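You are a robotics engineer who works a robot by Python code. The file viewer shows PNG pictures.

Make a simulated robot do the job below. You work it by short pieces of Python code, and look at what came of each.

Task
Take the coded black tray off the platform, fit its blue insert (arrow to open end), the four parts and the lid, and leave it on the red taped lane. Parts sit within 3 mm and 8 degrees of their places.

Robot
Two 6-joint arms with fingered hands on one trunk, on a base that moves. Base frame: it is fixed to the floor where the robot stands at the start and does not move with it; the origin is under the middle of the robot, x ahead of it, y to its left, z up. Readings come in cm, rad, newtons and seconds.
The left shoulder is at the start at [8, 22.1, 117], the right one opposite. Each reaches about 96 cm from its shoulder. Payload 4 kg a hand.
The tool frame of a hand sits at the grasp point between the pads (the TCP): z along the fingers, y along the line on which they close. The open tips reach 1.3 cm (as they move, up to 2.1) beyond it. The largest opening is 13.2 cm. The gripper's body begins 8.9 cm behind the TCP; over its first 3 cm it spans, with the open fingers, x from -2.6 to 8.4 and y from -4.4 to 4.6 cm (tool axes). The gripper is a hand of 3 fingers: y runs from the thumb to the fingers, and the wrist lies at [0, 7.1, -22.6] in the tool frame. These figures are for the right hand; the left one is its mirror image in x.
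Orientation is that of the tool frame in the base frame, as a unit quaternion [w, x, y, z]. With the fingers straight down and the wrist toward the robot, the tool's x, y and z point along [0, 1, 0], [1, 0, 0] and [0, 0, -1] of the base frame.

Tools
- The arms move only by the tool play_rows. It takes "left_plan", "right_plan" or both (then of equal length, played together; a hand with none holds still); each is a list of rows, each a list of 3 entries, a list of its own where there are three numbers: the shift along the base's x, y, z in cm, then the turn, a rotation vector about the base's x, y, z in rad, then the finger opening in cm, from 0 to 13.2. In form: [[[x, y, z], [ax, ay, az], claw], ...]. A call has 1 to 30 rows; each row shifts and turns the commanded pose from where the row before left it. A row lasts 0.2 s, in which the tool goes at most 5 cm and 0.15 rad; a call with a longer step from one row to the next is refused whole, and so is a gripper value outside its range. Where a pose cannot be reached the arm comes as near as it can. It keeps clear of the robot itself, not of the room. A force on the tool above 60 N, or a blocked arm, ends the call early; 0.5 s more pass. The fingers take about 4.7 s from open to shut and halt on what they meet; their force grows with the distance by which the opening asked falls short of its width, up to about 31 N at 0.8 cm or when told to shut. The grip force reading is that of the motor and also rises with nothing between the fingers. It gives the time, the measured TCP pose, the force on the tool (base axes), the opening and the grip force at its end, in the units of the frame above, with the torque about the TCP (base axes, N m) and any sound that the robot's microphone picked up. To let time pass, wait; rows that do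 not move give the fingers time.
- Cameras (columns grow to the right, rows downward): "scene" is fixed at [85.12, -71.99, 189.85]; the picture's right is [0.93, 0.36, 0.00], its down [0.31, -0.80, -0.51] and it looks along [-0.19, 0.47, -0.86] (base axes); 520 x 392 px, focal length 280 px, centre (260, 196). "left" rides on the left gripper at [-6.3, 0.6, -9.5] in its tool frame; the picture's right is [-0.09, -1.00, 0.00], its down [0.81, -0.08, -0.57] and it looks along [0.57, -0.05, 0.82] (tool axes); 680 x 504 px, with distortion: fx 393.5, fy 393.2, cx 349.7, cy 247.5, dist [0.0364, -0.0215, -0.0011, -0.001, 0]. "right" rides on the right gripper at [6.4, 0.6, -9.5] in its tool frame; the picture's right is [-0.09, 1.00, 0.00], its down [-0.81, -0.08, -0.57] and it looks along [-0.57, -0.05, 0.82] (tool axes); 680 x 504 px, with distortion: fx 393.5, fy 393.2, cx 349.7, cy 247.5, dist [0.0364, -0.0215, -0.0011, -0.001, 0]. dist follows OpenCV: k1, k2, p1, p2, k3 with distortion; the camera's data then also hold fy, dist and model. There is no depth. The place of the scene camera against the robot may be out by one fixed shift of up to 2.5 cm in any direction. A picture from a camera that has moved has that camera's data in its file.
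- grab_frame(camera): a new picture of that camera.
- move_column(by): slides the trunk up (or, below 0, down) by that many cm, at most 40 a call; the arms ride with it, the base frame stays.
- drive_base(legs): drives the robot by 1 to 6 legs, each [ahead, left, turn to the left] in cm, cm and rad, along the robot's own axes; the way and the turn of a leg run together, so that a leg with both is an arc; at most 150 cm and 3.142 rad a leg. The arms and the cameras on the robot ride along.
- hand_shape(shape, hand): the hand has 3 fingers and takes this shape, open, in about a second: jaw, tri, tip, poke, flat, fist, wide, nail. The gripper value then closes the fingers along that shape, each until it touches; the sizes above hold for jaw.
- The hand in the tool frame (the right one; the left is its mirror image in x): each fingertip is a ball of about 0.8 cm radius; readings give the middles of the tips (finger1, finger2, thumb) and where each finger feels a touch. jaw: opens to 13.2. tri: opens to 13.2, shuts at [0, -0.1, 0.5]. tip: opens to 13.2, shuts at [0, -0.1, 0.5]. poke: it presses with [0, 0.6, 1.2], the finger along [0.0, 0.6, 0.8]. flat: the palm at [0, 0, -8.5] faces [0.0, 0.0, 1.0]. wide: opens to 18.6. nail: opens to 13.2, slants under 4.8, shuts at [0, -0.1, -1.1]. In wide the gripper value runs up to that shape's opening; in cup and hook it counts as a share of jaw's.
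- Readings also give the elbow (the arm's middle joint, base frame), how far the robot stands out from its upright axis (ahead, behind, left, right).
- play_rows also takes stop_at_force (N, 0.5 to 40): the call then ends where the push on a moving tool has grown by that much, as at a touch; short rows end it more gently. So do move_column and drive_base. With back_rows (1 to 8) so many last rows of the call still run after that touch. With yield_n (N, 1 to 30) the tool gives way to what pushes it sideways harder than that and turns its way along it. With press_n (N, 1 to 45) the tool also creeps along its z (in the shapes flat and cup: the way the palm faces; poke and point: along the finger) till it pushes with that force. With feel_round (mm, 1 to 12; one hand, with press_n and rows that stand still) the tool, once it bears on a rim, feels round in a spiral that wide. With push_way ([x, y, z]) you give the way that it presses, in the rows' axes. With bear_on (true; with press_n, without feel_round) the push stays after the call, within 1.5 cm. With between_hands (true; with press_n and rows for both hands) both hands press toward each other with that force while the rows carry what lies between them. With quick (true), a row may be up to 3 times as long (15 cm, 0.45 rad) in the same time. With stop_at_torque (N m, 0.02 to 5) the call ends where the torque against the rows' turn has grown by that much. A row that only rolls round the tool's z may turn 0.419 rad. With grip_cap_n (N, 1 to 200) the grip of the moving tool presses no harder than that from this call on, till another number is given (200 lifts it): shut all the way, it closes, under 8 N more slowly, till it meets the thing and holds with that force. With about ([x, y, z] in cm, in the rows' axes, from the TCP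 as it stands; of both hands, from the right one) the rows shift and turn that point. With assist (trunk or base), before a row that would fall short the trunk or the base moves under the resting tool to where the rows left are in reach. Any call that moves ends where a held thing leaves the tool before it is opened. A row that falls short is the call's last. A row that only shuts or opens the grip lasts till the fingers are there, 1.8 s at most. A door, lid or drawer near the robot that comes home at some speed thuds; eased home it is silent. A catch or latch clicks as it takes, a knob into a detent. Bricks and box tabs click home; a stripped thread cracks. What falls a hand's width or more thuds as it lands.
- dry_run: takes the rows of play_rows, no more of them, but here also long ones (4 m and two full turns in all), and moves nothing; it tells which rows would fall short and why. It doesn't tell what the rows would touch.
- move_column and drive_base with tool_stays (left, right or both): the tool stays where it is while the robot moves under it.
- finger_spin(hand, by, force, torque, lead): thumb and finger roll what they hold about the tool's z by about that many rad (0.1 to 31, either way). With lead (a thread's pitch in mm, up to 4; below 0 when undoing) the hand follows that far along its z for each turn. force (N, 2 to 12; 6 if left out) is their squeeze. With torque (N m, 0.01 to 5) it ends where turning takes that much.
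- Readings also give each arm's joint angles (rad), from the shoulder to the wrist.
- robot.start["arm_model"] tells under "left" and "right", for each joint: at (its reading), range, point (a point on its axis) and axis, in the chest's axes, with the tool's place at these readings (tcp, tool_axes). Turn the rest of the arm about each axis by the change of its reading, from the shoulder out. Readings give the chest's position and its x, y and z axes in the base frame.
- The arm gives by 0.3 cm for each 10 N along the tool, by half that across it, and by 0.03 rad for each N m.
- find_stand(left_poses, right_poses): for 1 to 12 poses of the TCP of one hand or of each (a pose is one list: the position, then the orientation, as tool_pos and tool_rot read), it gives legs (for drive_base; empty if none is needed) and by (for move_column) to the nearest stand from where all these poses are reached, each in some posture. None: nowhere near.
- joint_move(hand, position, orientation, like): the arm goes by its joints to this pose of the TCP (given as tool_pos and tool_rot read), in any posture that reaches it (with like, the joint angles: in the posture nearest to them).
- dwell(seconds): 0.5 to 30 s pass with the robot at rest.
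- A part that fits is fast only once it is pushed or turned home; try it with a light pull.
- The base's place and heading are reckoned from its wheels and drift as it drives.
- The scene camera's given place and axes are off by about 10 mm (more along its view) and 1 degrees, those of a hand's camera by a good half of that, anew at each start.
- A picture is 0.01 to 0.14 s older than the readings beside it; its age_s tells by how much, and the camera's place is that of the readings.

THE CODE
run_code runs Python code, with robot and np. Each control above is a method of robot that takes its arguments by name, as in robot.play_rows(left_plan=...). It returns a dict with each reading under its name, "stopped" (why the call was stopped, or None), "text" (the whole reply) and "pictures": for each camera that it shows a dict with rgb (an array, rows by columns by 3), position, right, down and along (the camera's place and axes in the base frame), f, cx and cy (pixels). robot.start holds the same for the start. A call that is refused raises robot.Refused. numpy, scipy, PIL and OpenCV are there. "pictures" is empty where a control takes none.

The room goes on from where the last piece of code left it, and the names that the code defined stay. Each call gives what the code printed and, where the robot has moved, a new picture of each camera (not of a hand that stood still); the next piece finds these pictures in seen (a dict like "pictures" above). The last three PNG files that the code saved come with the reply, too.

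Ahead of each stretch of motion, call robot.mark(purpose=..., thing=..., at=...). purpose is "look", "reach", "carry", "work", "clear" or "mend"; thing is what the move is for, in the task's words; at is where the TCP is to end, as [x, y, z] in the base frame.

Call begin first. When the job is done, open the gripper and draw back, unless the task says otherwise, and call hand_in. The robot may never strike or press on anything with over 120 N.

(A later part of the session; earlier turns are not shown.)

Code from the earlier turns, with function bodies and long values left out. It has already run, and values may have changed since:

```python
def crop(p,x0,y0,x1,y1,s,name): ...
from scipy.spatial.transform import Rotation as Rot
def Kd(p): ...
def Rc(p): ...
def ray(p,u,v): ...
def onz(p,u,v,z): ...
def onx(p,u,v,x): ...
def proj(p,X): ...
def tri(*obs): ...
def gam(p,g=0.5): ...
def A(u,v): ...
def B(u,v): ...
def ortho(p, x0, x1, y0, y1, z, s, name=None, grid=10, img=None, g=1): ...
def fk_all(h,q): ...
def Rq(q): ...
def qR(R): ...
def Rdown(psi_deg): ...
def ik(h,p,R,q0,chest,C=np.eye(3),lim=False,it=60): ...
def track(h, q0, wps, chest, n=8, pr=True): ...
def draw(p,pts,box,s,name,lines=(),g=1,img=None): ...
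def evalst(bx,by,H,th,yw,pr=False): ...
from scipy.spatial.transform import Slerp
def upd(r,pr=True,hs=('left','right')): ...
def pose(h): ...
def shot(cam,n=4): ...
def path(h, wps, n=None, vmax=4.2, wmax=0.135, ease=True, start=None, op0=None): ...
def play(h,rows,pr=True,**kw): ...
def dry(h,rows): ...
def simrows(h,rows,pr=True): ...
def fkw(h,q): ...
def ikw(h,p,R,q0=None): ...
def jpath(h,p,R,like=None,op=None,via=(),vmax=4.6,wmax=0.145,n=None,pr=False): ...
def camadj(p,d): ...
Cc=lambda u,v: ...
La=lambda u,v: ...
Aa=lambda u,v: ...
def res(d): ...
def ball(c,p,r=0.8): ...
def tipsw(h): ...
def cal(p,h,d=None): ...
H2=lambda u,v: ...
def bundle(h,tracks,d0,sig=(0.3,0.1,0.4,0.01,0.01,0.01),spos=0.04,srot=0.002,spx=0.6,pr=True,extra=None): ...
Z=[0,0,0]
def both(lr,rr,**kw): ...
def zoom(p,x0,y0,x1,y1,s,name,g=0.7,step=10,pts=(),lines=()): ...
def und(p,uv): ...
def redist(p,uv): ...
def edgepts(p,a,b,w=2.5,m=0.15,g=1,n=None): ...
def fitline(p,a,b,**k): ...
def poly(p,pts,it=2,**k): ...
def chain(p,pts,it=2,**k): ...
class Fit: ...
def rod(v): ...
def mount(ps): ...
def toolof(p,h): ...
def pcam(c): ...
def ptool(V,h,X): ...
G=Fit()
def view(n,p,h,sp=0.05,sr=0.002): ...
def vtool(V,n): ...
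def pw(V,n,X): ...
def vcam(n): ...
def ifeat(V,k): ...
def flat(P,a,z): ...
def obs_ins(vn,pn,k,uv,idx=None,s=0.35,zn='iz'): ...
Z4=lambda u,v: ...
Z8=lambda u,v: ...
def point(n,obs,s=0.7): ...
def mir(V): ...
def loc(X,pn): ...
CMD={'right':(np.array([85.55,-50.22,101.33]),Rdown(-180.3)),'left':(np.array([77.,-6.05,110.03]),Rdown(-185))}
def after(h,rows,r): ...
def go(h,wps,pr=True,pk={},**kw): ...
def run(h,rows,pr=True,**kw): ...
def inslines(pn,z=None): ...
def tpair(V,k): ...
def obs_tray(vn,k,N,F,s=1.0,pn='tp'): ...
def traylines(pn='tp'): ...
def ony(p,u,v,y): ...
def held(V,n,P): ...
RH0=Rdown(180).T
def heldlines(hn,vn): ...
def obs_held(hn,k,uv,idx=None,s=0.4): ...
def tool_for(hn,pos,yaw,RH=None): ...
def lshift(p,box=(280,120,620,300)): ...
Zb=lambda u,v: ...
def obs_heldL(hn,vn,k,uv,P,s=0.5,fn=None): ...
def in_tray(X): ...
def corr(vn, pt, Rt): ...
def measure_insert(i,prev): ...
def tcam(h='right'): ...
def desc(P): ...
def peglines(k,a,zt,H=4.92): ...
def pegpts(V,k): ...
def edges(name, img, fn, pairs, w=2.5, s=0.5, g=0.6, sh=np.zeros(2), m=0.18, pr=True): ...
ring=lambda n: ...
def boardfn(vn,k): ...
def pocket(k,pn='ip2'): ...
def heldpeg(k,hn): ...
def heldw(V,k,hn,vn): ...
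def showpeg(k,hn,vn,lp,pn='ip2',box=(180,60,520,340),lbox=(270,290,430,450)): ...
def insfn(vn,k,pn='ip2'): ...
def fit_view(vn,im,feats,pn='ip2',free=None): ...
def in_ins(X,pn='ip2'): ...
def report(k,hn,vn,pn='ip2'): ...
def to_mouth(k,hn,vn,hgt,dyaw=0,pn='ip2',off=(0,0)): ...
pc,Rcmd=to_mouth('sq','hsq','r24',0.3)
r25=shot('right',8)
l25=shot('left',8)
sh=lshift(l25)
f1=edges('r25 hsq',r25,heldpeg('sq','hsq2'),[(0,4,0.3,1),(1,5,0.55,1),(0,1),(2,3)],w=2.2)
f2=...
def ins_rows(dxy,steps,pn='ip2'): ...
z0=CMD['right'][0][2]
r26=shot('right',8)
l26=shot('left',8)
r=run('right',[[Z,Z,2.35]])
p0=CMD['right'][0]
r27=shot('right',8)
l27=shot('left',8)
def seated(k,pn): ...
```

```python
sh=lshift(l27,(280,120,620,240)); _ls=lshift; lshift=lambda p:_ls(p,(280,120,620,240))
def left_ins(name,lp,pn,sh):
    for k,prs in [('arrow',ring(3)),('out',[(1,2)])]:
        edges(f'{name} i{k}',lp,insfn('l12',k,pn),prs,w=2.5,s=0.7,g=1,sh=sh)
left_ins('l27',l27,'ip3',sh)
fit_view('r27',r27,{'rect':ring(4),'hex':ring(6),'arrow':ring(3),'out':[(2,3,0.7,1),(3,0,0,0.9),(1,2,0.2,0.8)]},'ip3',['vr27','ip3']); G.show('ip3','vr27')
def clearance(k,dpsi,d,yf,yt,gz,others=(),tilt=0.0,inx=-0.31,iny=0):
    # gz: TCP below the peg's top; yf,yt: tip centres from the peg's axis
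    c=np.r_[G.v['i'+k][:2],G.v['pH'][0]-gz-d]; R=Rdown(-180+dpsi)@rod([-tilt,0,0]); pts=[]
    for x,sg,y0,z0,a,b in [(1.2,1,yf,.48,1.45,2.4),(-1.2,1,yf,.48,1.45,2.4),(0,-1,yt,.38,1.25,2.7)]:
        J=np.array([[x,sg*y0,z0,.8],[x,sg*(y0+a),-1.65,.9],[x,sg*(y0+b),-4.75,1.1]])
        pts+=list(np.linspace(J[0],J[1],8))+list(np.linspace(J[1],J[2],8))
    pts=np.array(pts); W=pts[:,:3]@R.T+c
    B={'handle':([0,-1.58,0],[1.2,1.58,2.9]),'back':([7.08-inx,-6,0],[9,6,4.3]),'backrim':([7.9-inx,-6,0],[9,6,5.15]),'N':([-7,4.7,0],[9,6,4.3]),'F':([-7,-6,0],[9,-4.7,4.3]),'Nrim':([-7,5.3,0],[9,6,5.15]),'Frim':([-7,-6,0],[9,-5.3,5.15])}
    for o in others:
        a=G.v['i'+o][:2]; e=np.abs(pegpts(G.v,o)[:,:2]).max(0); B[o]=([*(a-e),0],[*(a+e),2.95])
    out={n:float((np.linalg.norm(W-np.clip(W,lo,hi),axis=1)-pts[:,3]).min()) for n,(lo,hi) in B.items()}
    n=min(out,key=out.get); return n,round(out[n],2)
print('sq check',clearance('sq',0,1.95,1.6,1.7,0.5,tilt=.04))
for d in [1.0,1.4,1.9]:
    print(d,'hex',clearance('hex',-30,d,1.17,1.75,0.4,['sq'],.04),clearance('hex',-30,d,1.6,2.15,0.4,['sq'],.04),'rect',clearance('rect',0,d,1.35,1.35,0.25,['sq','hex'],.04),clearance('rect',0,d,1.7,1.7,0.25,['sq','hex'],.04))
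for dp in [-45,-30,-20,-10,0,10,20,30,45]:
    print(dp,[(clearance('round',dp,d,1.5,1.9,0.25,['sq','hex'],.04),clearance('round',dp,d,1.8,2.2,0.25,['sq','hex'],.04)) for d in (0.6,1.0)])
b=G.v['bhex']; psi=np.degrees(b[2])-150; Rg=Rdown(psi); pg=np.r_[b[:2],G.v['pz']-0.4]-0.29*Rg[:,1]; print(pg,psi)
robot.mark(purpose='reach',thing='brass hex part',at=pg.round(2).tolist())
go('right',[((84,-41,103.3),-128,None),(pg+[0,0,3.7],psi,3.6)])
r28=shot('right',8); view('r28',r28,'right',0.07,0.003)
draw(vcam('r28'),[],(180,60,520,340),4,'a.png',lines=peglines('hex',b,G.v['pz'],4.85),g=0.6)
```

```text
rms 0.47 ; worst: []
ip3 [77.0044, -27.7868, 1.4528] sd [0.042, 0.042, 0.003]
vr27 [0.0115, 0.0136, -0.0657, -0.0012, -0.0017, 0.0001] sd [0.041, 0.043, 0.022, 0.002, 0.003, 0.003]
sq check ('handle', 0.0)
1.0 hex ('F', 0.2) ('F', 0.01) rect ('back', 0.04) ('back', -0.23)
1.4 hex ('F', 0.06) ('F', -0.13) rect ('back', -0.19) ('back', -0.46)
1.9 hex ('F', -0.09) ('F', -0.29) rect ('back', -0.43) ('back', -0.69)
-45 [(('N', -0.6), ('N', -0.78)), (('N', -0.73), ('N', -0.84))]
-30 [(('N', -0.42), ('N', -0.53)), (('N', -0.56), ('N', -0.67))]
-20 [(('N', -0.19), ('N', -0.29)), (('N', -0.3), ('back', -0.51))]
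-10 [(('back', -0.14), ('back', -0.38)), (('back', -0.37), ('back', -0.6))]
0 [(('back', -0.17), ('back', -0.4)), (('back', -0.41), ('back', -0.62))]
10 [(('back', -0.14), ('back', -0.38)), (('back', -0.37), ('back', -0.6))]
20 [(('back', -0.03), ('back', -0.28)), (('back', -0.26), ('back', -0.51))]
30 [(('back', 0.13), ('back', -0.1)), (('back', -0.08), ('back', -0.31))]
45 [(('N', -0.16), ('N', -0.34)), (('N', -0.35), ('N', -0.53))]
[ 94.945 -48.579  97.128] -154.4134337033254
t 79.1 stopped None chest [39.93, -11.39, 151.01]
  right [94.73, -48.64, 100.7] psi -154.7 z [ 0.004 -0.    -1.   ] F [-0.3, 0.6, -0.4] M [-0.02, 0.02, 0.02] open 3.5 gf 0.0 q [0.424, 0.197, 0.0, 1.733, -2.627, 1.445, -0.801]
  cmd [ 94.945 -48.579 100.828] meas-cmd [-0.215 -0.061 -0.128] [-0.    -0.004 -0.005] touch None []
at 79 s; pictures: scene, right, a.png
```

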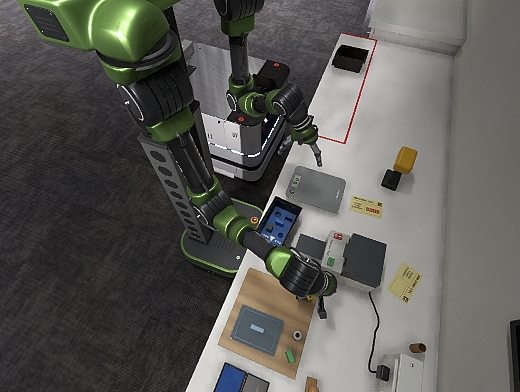

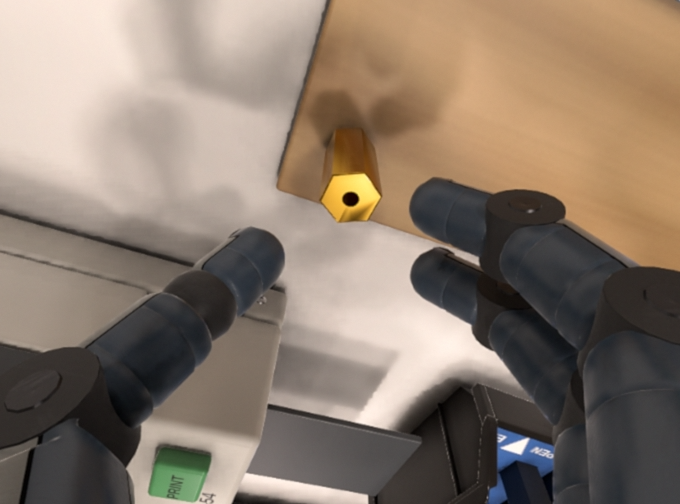

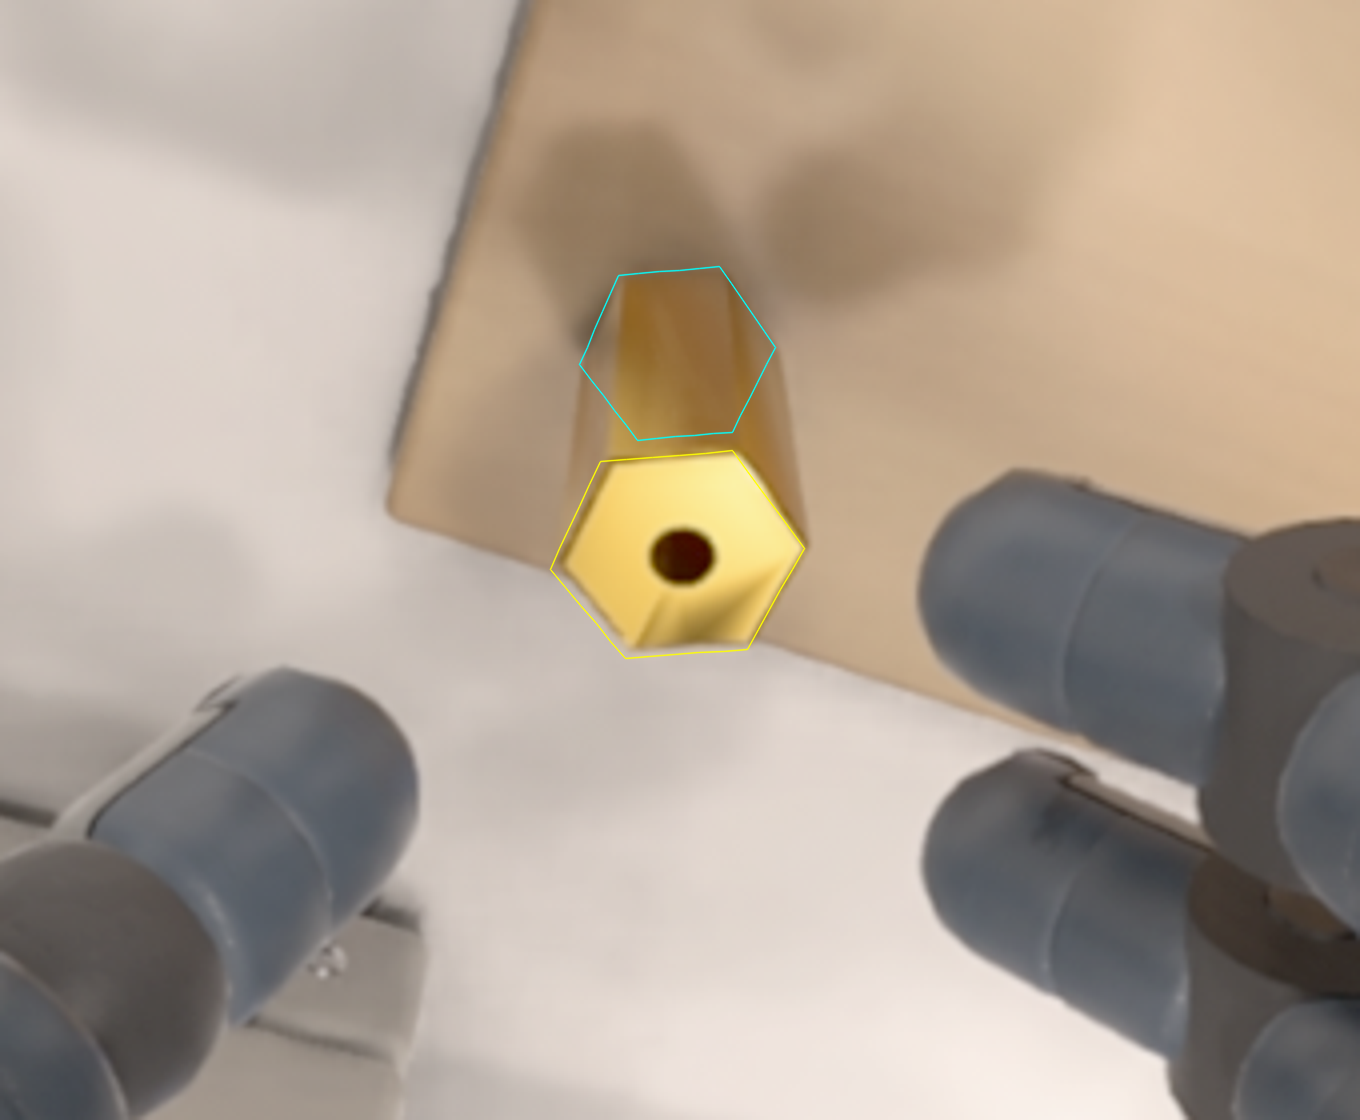

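```python
G.add('r28 hexc',lambda V:(pw(V,'r28',V['Phextop'])[0]-[180+683/4-.375,60+556/4-.375])/0.5)
edges('r28 bhex',r28,boardfn('r28','hex'),ring(6),w=3.5,g=1.5); G.solve(['vr28','bhex','dhex','Phextop']); G.show('bhex','dhex','vr28','pz')
b=G.v['bhex']; psi=np.degrees(b[2])-150; Rg=Rdown(psi); pg=np.r_[b[:2],G.v['pz']-0.3]-0.27*Rg[:,1]
pc,Rcmd=corr('r28',pg,Rg)
go('right',[(pc,Rcmd,2.7)],pk=dict(vmax=1.3))
r29=shot('right',8); view('r29',r29,'right',0.07,0.003)
def peg_in_tool(k,vn,im,prs,g=1):
    for w in (5,2.5): edges(f'{vn} b{k}',im,boardfn(vn,k),prs,w=w,g=g); G.solve(['v'+vn],w<3)
    p,R=vtool(G.v,vn); b=G.v['b'+k]; h=np.r_[R.T@(np.r_[b[:2],G.v['pz']]-p),Rot.from_matrix(R.T@rod([0,0,b[2]])@RH0.T).as_rotvec()]; print('peg in tool',h); return h
h29=peg_in_tool('hex','r29',r29,ring(6),1.5)
draw(vcam('r29'),[],(180,100,520,380),4,'a.png',lines=peglines('hex',b,G.v['pz'],4.85),g=0.6)
```

```text
rms 0.7 ; worst: []
bhex [94.6928, -48.7013, -0.0738] sd [0.011, 0.008, 0.018]
dhex [1.7906] sd [0.012]
vr28 [0.0807, 0.0024, 0.1055, 0.0001, -0.0002, 0.0002] sd [0.019, 0.038, 0.077, 0.003, 0.003, 0.003]
pz [97.5276] sd [0.0]
t 80.3 stopped None chest [39.96, -11.41, 151.01]
  right [95.07, -48.48, 97.26] psi -154.3 z [ 0.002 -0.001 -1.   ] F [0.3, 0.4, 0.7] M [0.05, 0.01, -0.04] open 2.66 gf 0.0 q [0.419, 0.183, 0.0, 1.646, -2.616, 1.36, -0.855]
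  cmd [ 95.115 -48.562  97.261] meas-cmd [-0.045  0.082 -0.001] [-0.001 -0.002 -0.005] touch None []
rms 1.01 ; worst: [('r29 bhex', 2.4)]
peg in tool [ 0.053  0.41  -0.332 -0.    -0.002  0.524]
at 80 s; pictures: scene, right, a.png
```

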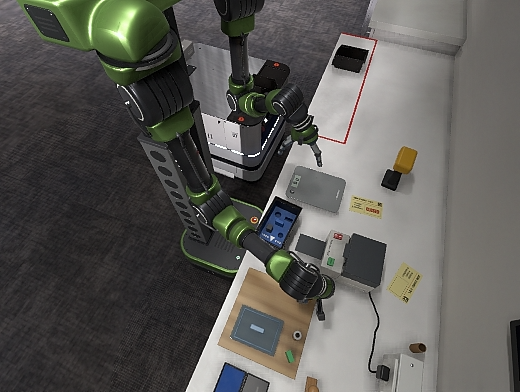

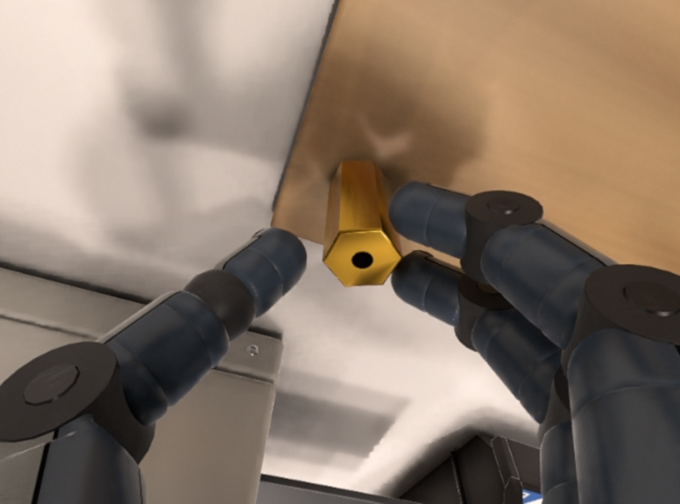

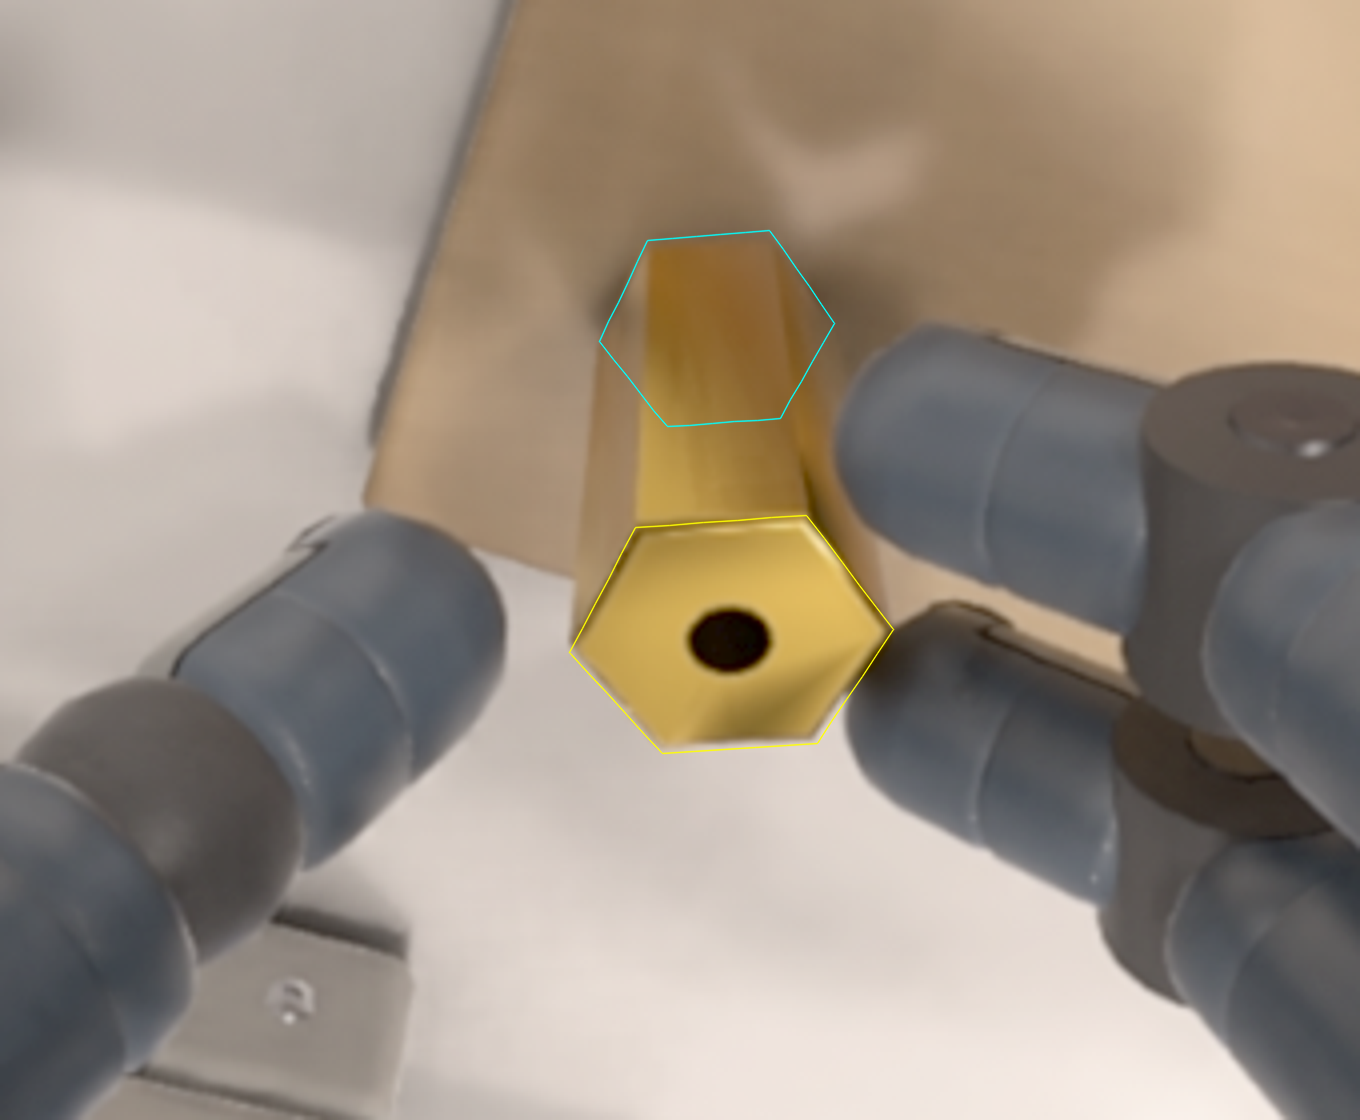

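```python
G.var('dhex',[1.86],[0.005])
d=CMD['right'][1]@np.array([0.03,0.1,0])
r=run('right',[[d.tolist(),Z,2.4],[Z,Z,0.0],[Z,Z,0.0]],grip_cap_n=9); print(r['right_fingertips'])
r30=shot('right',8)
draw(vcam('r29'),[],(180,100,520,380),4,'a.png',lines=peglines('hex',b,G.v['pz'],4.85),g=0.6,img=r30['rgb'])
```

```text
t 81.8 stopped None chest [39.97, -11.41, 151.01]
  right [95.07, -48.57, 97.19] psi -154.3 z [ 0.002 -0.001 -1.   ] F [-0.4, -0.6, 0.0] M [0.0, 0.01, 0.01] open 1.39 gf 6.2 q [0.422, 0.18, 0.0, 1.649, -2.616, 1.36, -0.857]
  cmd [ 95.038 -48.633  97.261] meas-cmd [ 0.032  0.063 -0.071] [-0.001 -0.002 -0.005] touch [[0.82, 0.93, 0.51], [-0.84, 0.83, 0.51], [0.15, -0.95, 0.25]] []
[[1.2, 1.4, 0.65], [-1.16, 1.28, 0.5], [0.02, -1.49, 0.26]]
at 82 s; pictures: scene, right, a.png
```

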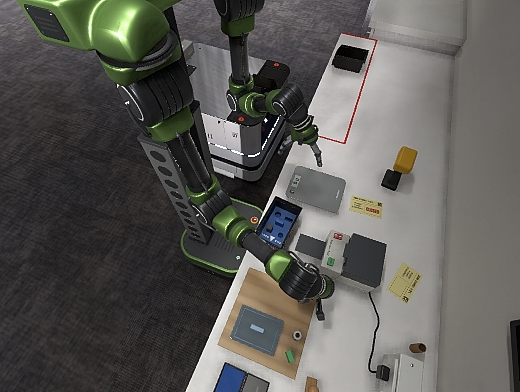

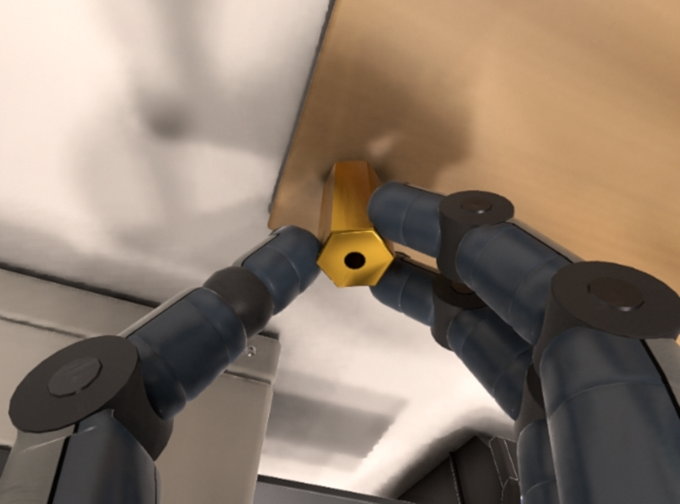

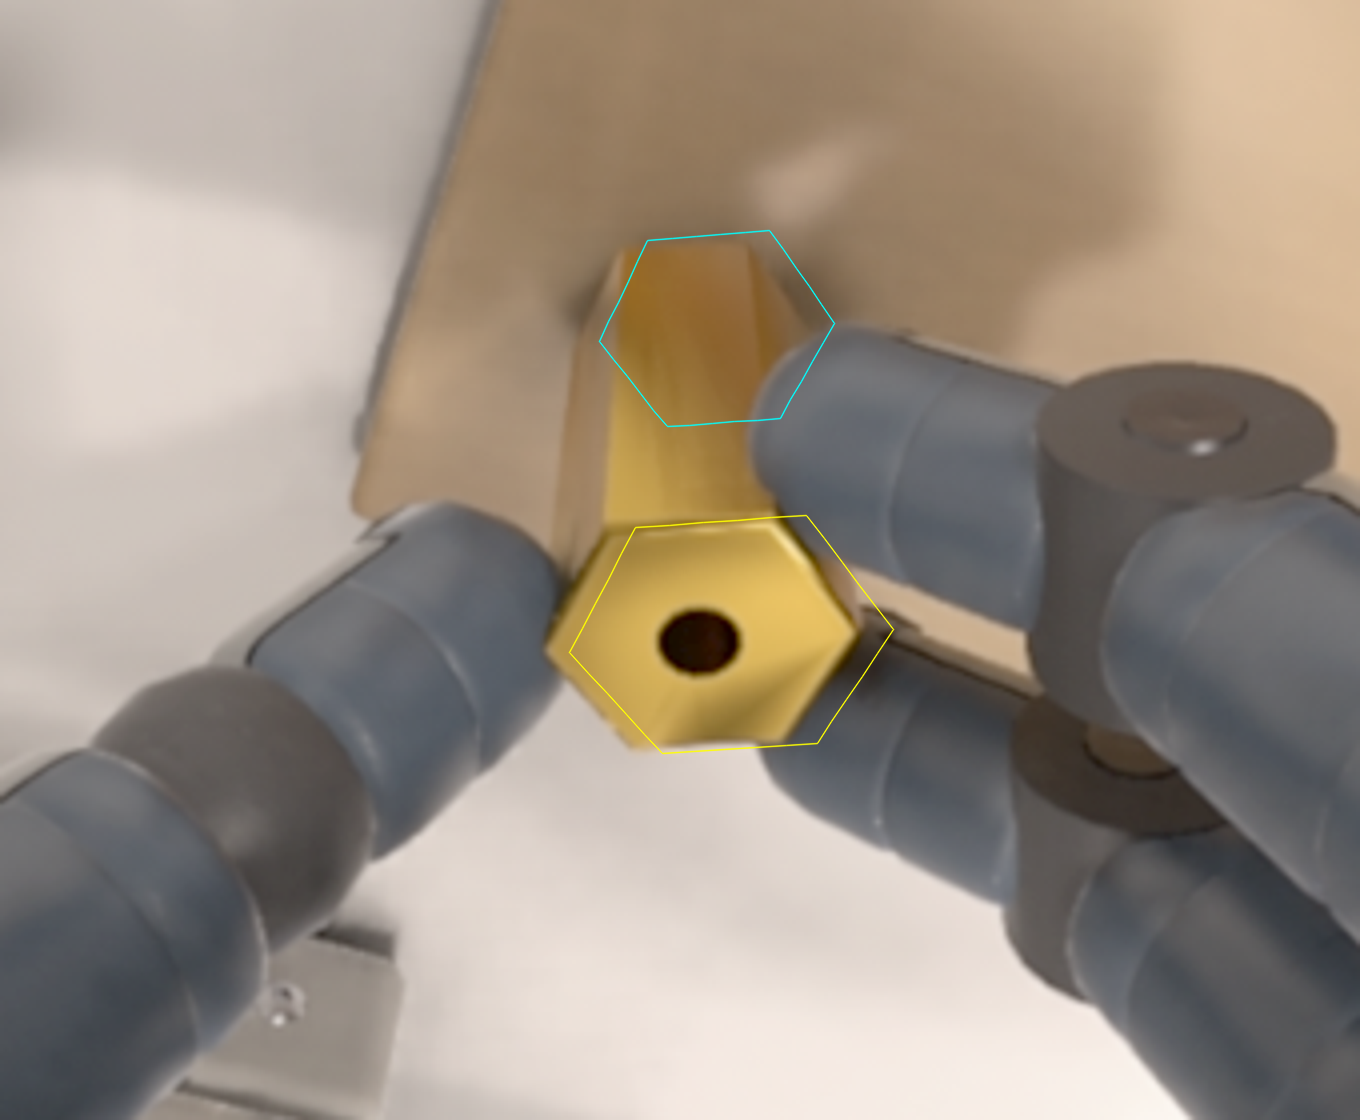

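```python
pk=pocket('hex','ip3'); psiT=np.degrees(G.v['ip3'][2])-180
robot.mark(purpose='carry',thing='brass hex part',at=[float(pk[0]),float(pk[1]),97.7])
r=run('right',[[[0,0,dz],Z,0.0] for dz in [0.3,0.7,0.9,0.5]]); print(r['right_fingertips'])
r31=shot('right',8)
G.var('hhex',h29+[-0.03,-0.2,0,0,0,0.04],[.1,.15,.05,.06,.06,.1])
def showheld(k,hn,im,name='a.png',box=(220,120,480,320),s=5):
    W=held(G.v,hn,pegpts(G.v,k)); n=len(W)//2; draw(tcam(),W[:1],box,s,name,lines=[np.r_[W[:n],W[:1]],np.r_[W[n:],W[n:n+1]]],g=0.6,img=im['rgb'])
showheld('hex','hhex',r31)
```

```text
t 83.2 stopped None chest [39.98, -11.42, 151.01]
  right [94.95, -48.56, 99.66] psi -154.3 z [ 0.002 -0.001 -1.   ] F [-0.4, -0.3, 0.1] M [-0.02, -0.01, -0.02] open 1.36 gf 8.5 q [0.422, 0.192, 0.0, 1.705, -2.621, 1.419, -0.822]
  cmd [ 95.038 -48.633  99.661] meas-cmd [-0.088  0.073 -0.001] [-0.001 -0.002 -0.005] touch [[0.89, 0.92, 0.53], [-0.79, 0.7, 0.48], [0.21, -0.87, 0.4]] []
[[1.21, 1.4, 0.5], [-1.21, 1.23, 0.64], [0.02, -1.49, 0.26]]
at 83 s; pictures: scene, right, a.png
```

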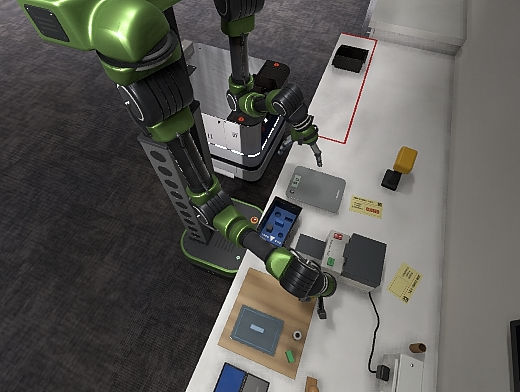

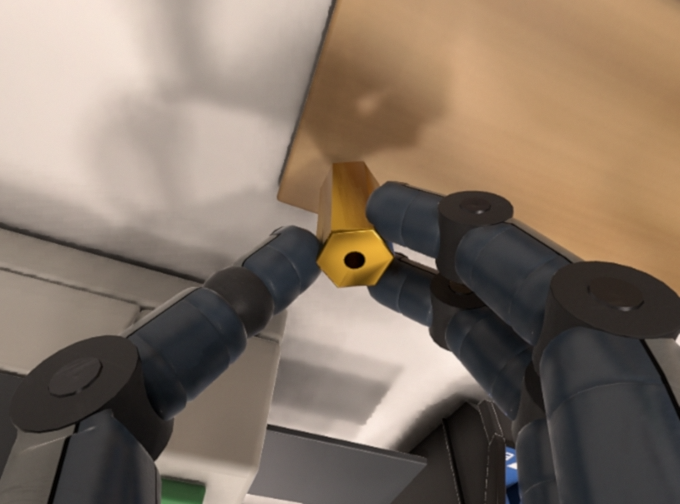

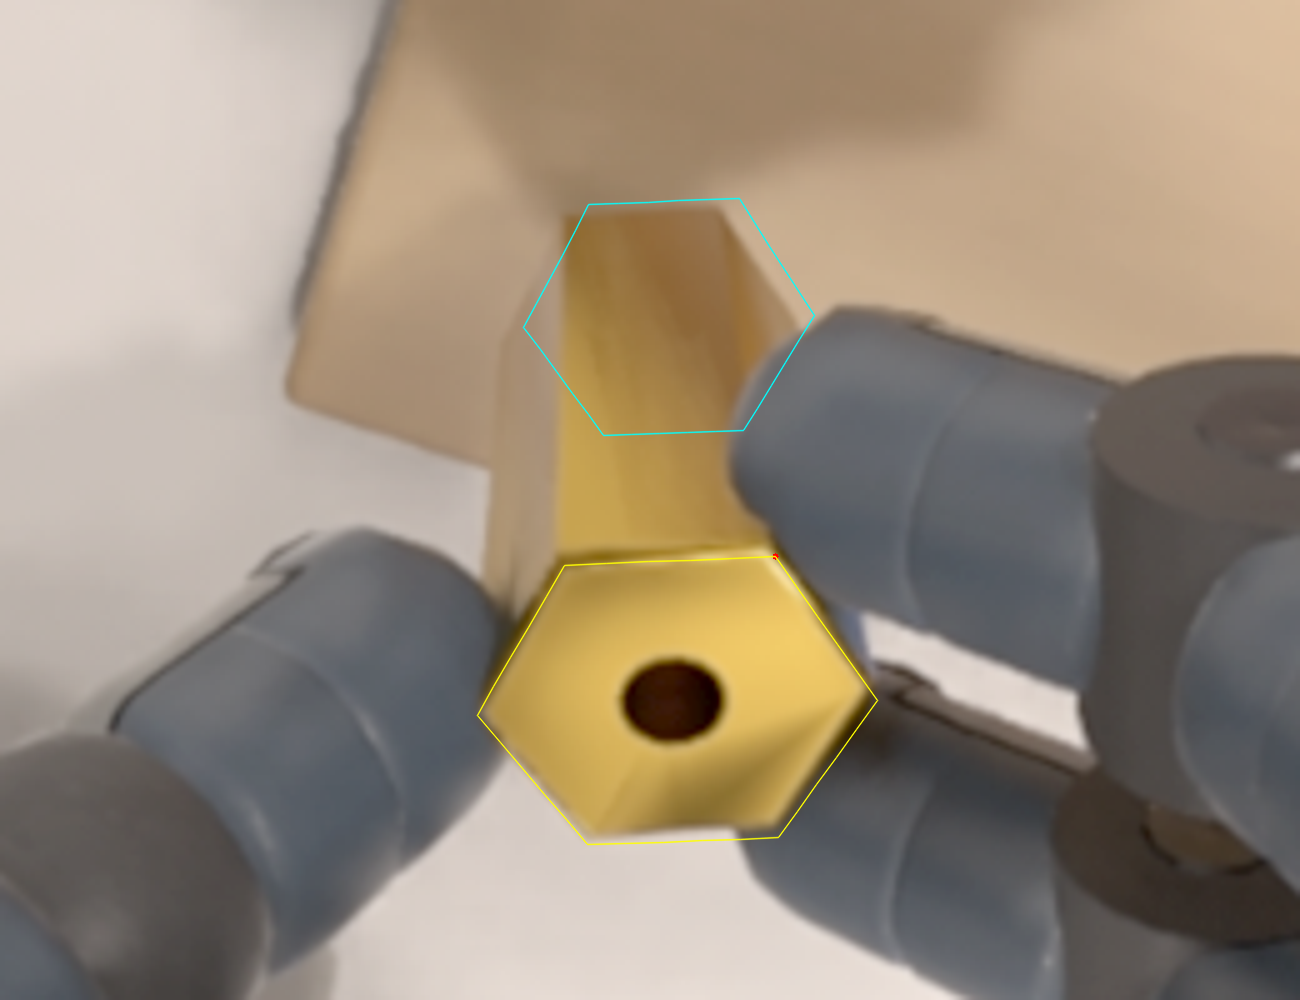

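```python
Zh=lambda u,v:(220+u/5-.4,120+v/5-.4)
def blob(im,c,r=11,thr=None):
    x0,y0=int(c[0])-r-3,int(c[1])-r-3; a=im['rgb'][y0:y0+2*r+7,x0:x0+2*r+7,0].astype(float); t=(a.min()+np.median(a[[0,-1]]))/2
    w=np.clip((t-a)/20+.5,0,1); yy,xx=np.mgrid[:a.shape[0],:a.shape[1]]; w*=np.hypot(xx+x0-c[0],yy+y0-c[1])<r+3; return np.array([x0+(w*xx).sum()/w.sum(),y0+(w*yy).sum()/w.sum()])
def fit_hex(hn,im):
    c=blob(im,blob(im,Zh(673,700))); G.add(hn+' c',lambda V:(ptool(V,'right',V[hn][:3])[0]-c)/0.5); return c
print(fit_hex('hhex',r31))
G.add('hhex b',lambda V:(heldpeg('hex','hhex')(V)[[11,6]]-[Zh(566,214),Zh(721,207)])/0.6)
G.solve(['hhex']); edges('r31 hhex',r31,heldpeg('hex','hhex'),[(0,1),(1,2),(2,3),(3,4),(4,5),(11,6)],w=2.2,g=1); G.solve(['hhex']); G.show('hhex')
def carry(k,hn,pn,dyaw,hgt,mid,zc=105.4,first=None):
    P=pocket(k,pn); pt,Rt=tool_for(hn,P+[0,0,hgt+G.v['pH'][0]],G.v[pn][2]+dyaw); pt=pt+[0.1,-0.05,0.05]; p0,R0=CMD['right']; S_=Slerp([0,1],Rot.from_matrix([R0,Rt])); f=lambda t:S_(t).as_matrix()
    wps=(first or [])+[(np.r_[mid,zc],f(0.5),0),(np.r_[pt[:2]+[0.3,-0.9],zc-0.5],f(0.97),0),(np.r_[pt[:2],min(103.2,pt[2]+1.5)],Rt,0),(pt,Rt,0)]
    rows=path('right',wps,start=CMD['right'],vmax=2.8,wmax=0.125); print(p0+np.cumsum([r[0] for r in rows],0)); assert simrows('right',rows)>0.02
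    return rows
rows=carry('hex','hhex','ip3',np.radians(-60),2.0,(86,-40)); r=run('right',rows)
r32=shot('right',8); l32=shot('left',8); view('r32',r32,'right',0.07,0.003)
showpeg('hex','hhex','r32',l32,'ip3')
```

```text
[354.106 259.834]
rms 0.4 ; worst: []
rms 1.02 ; worst: [('prior hhex', 3.2)]
hhex [-0.0442, 0.1899, -0.1735, 0.028, -0.0211, 0.5807] sd [0.035, 0.007, 0.044, 0.006, 0.005, 0.021]
[[ 94.439 -48.144 100.26 ]
 [ 93.248 -47.134 101.407]
 [ 91.559 -45.619 102.878]
 [ 89.886 -44.025 104.082]
 [ 88.229 -42.361 104.938]
 [ 86.587 -40.635 105.366]
 [ 84.867 -38.759 105.391]
 [ 82.915 -36.561 105.337]
 [ 81.084 -34.359 105.22 ]
 [ 79.764 -32.509 105.026]
 [ 79.209 -31.222 103.941]
 [ 79.123 -30.944 102.013]
 [ 79.123 -30.944 101.111]]
margins [0.24, 0.25, 0.26, 0.27, 0.28, 0.29, 0.3, 0.29, 0.29, 0.27, 0.28, 0.29, 0.29] q end [ 0.09 -0.24  2.22 -2.57  1.6  -0.95] elbow [ 42. -33. 114.]
t 86.4 stopped None chest [39.88, -11.35, 151.01]
  right [79.04, -30.86, 101.08] psi -123.7 z [-0.003 -0.037 -0.999] F [-0.1, -0.7, -0.4] M [-0.03, 0.02, -0.03] open 1.31 gf 8.7 q [0.093, -0.244, 0.0, 2.225, -2.576, 1.6, -0.953]
  cmd [ 79.123 -30.944 101.111] meas-cmd [-0.083  0.084 -0.031] [-0.003 -0.005 -0.004] touch [[0.85, 0.91, 0.49], [-0.82, 0.75, 0.44], [0.08, -0.9, 0.35]] []
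at 86 s; pictures: scene, right, a.png, b.png
```

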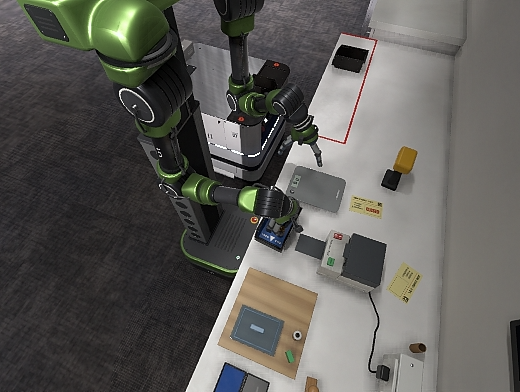

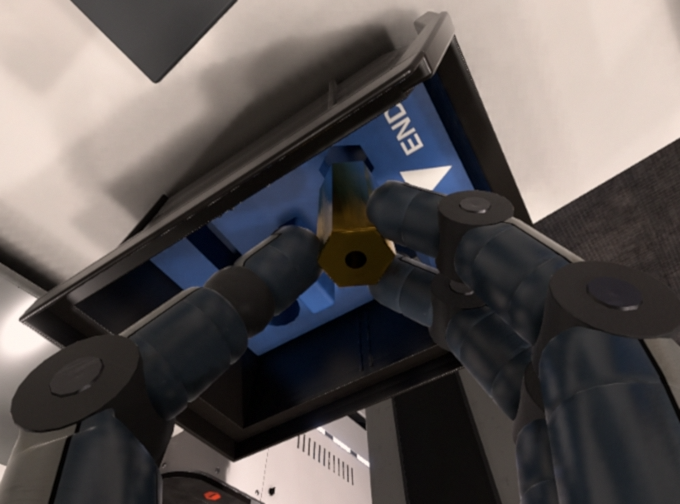

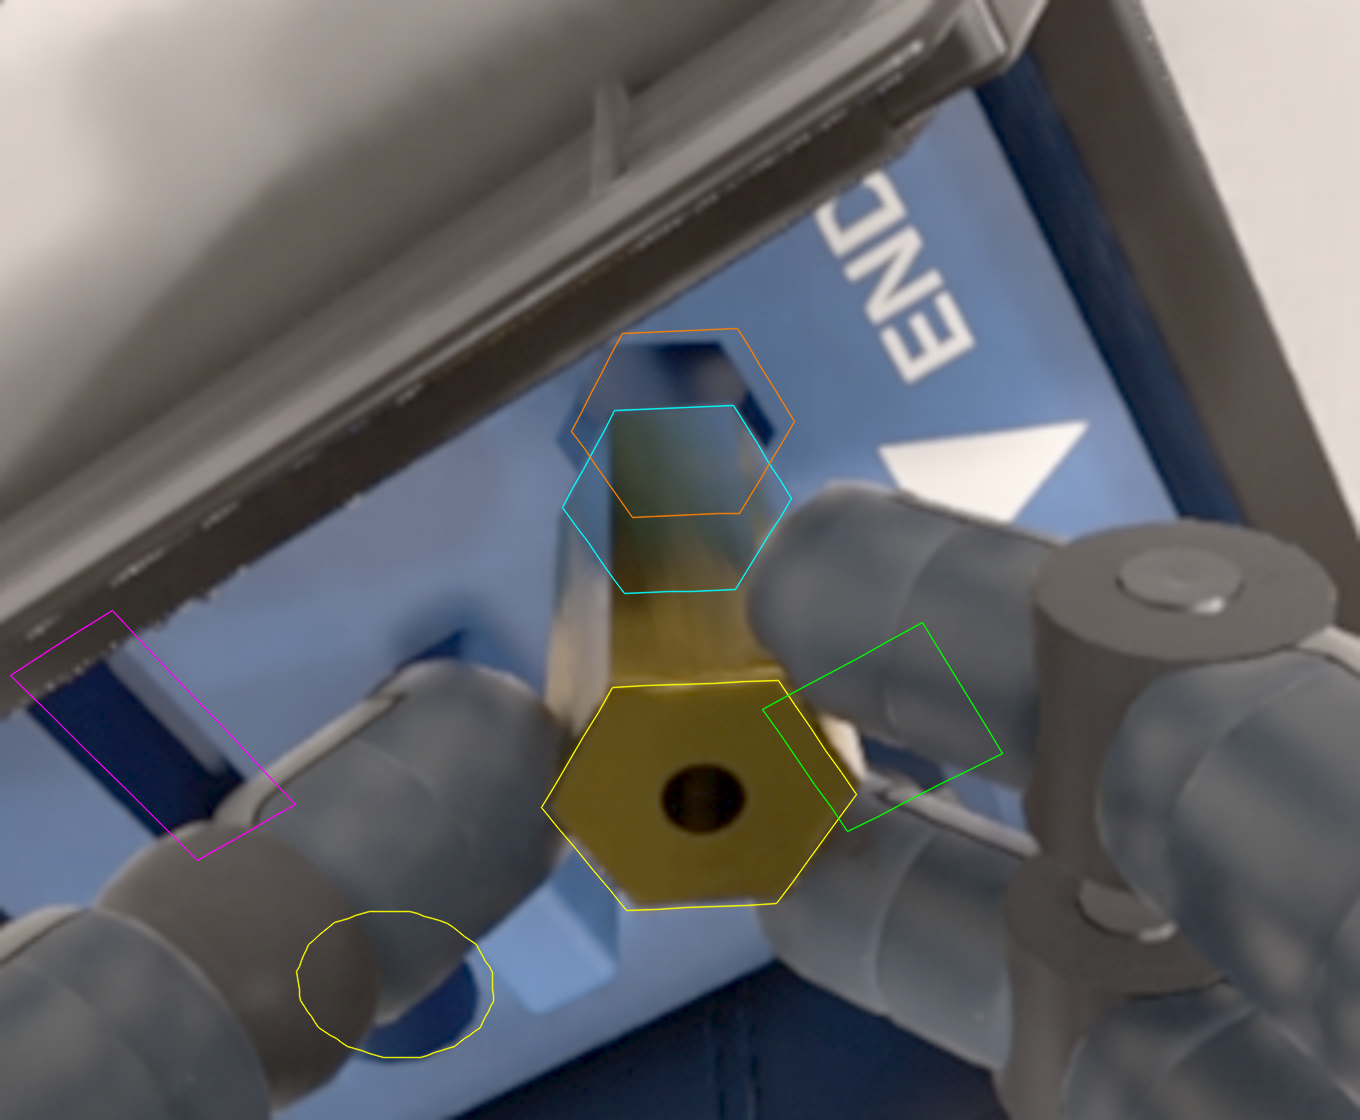

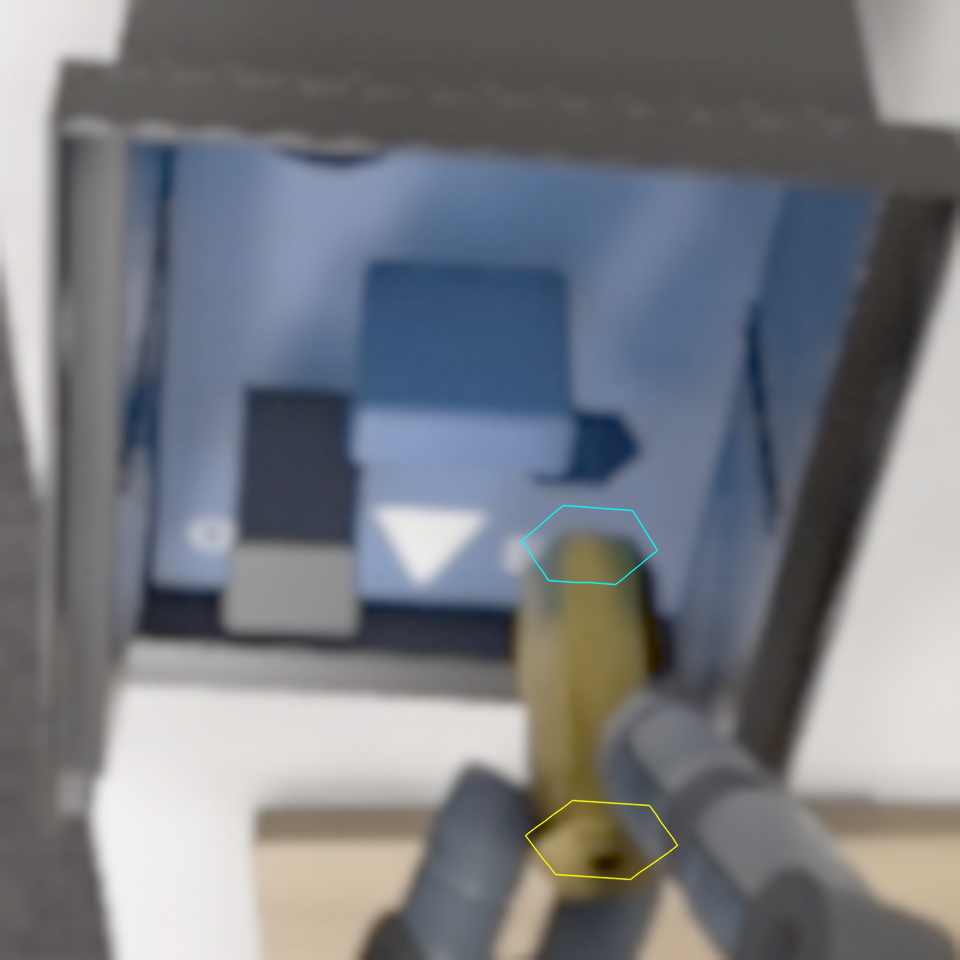

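```python
Za=lambda u,v:(180+u/4-.375,60+v/4-.375); Zl=lambda u,v:(270+u/6-.417,290+v/6-.417)
G.terms=[t for t in G.terms if t[0] not in('r31 hhex','hhex b','hhex c')]
G.var('dhex',[1.82],[0.02]); G.var('hhex',[0,0.22,-0.33,0.035,0,0.58],[.1,.15,.04,.06,.06,.1]); sh=lshift(l32)
obs_ins('r32','ip3','arrow',[Za(877,448),Za(1091,420)],[0,1],s=0.6,zn='iz2'); obs_ins('r32','ip3','hex',[Za(719,342),Za(775,435)],[1,2],s=0.7,zn='iz2'); G.solve(['vr32'],False)
fit_view('r32',r32,{'rect':[(3,0,0.35,0.85)],'hex':[(0,1,0.4,1),(1,2)],'arrow':[(0,1),(1,2,0,0.55)],'out':[(2,3,0.55,1),(3,0,0.6,0.85),(1,2,0.05,0.6)]},'ip3')
c=blob(r32,Za(704,798),r=9); print(c,Za(704,798)); c=np.array(Za(703.5,798))
G.add('hhex c',lambda V:(ptool(V,'right',V['hhex'][:3])[0]-c)/0.5)
G.add('hhex Lc',lambda V,sh=sh:(pw(V,'l12',heldw(V,'hex','hhex','r32')[:6].mean(0))[0]+sh-Zl(604,858))/0.7)
G.solve(['hhex','vr32'],False)
f1=edges('r32 hhex',r32,heldpeg('hex','hhex'),[(0,1),(1,2),(2,3),(3,4),(4,5),(11,6),(5,11)],w=2.2,g=0.7,s=0.6)
f2=edges('l32 hhex',l32,lambda V:pw(V,'l12',heldw(V,'hex','hhex','r32')),[(9,10)],w=2.2,sh=sh,s=0.6,g=1)
G.solve(['hhex','vr32','dhex']); print(f1(G.v).round(1),f2(G.v).round(1)); G.show('hhex','vr32','dhex'); report('hex','hhex','r32','ip3')
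showpeg('hex','hhex','r32',l32,'ip3')
```

```text
rms 0.7 ; worst: [('prior vr32', 2.9)]
[355.41  259.228] (355.625, 259.125)
  no edge (11, 6)
rms 0.82 ; worst: [('prior vr32', 2.9)]
[-1.7 -0.9 -0.2  0.1 -0.4  0.2 -0.2 -0.1 -0.9 -0.6 -0.3  0.1] [-0.1  0.9]
hhex [0.1123, 0.2356, -0.3344, 0.0378, -0.0387, 0.5314] sd [0.024, 0.007, 0.026, 0.011, 0.022, 0.028]
vr32 [-0.0228, -0.203, -0.0035, -0.001, -0.0, 0.0016] sd [0.022, 0.016, 0.022, 0.002, 0.002, 0.002]
dhex [1.8013] sd [0.006]
bottom vs pocket [-0.123 -0.154  2.107] tilt deg [-0.82 -0.03] yaw -57.29
at 86 s; pictures: a.png, b.png
```

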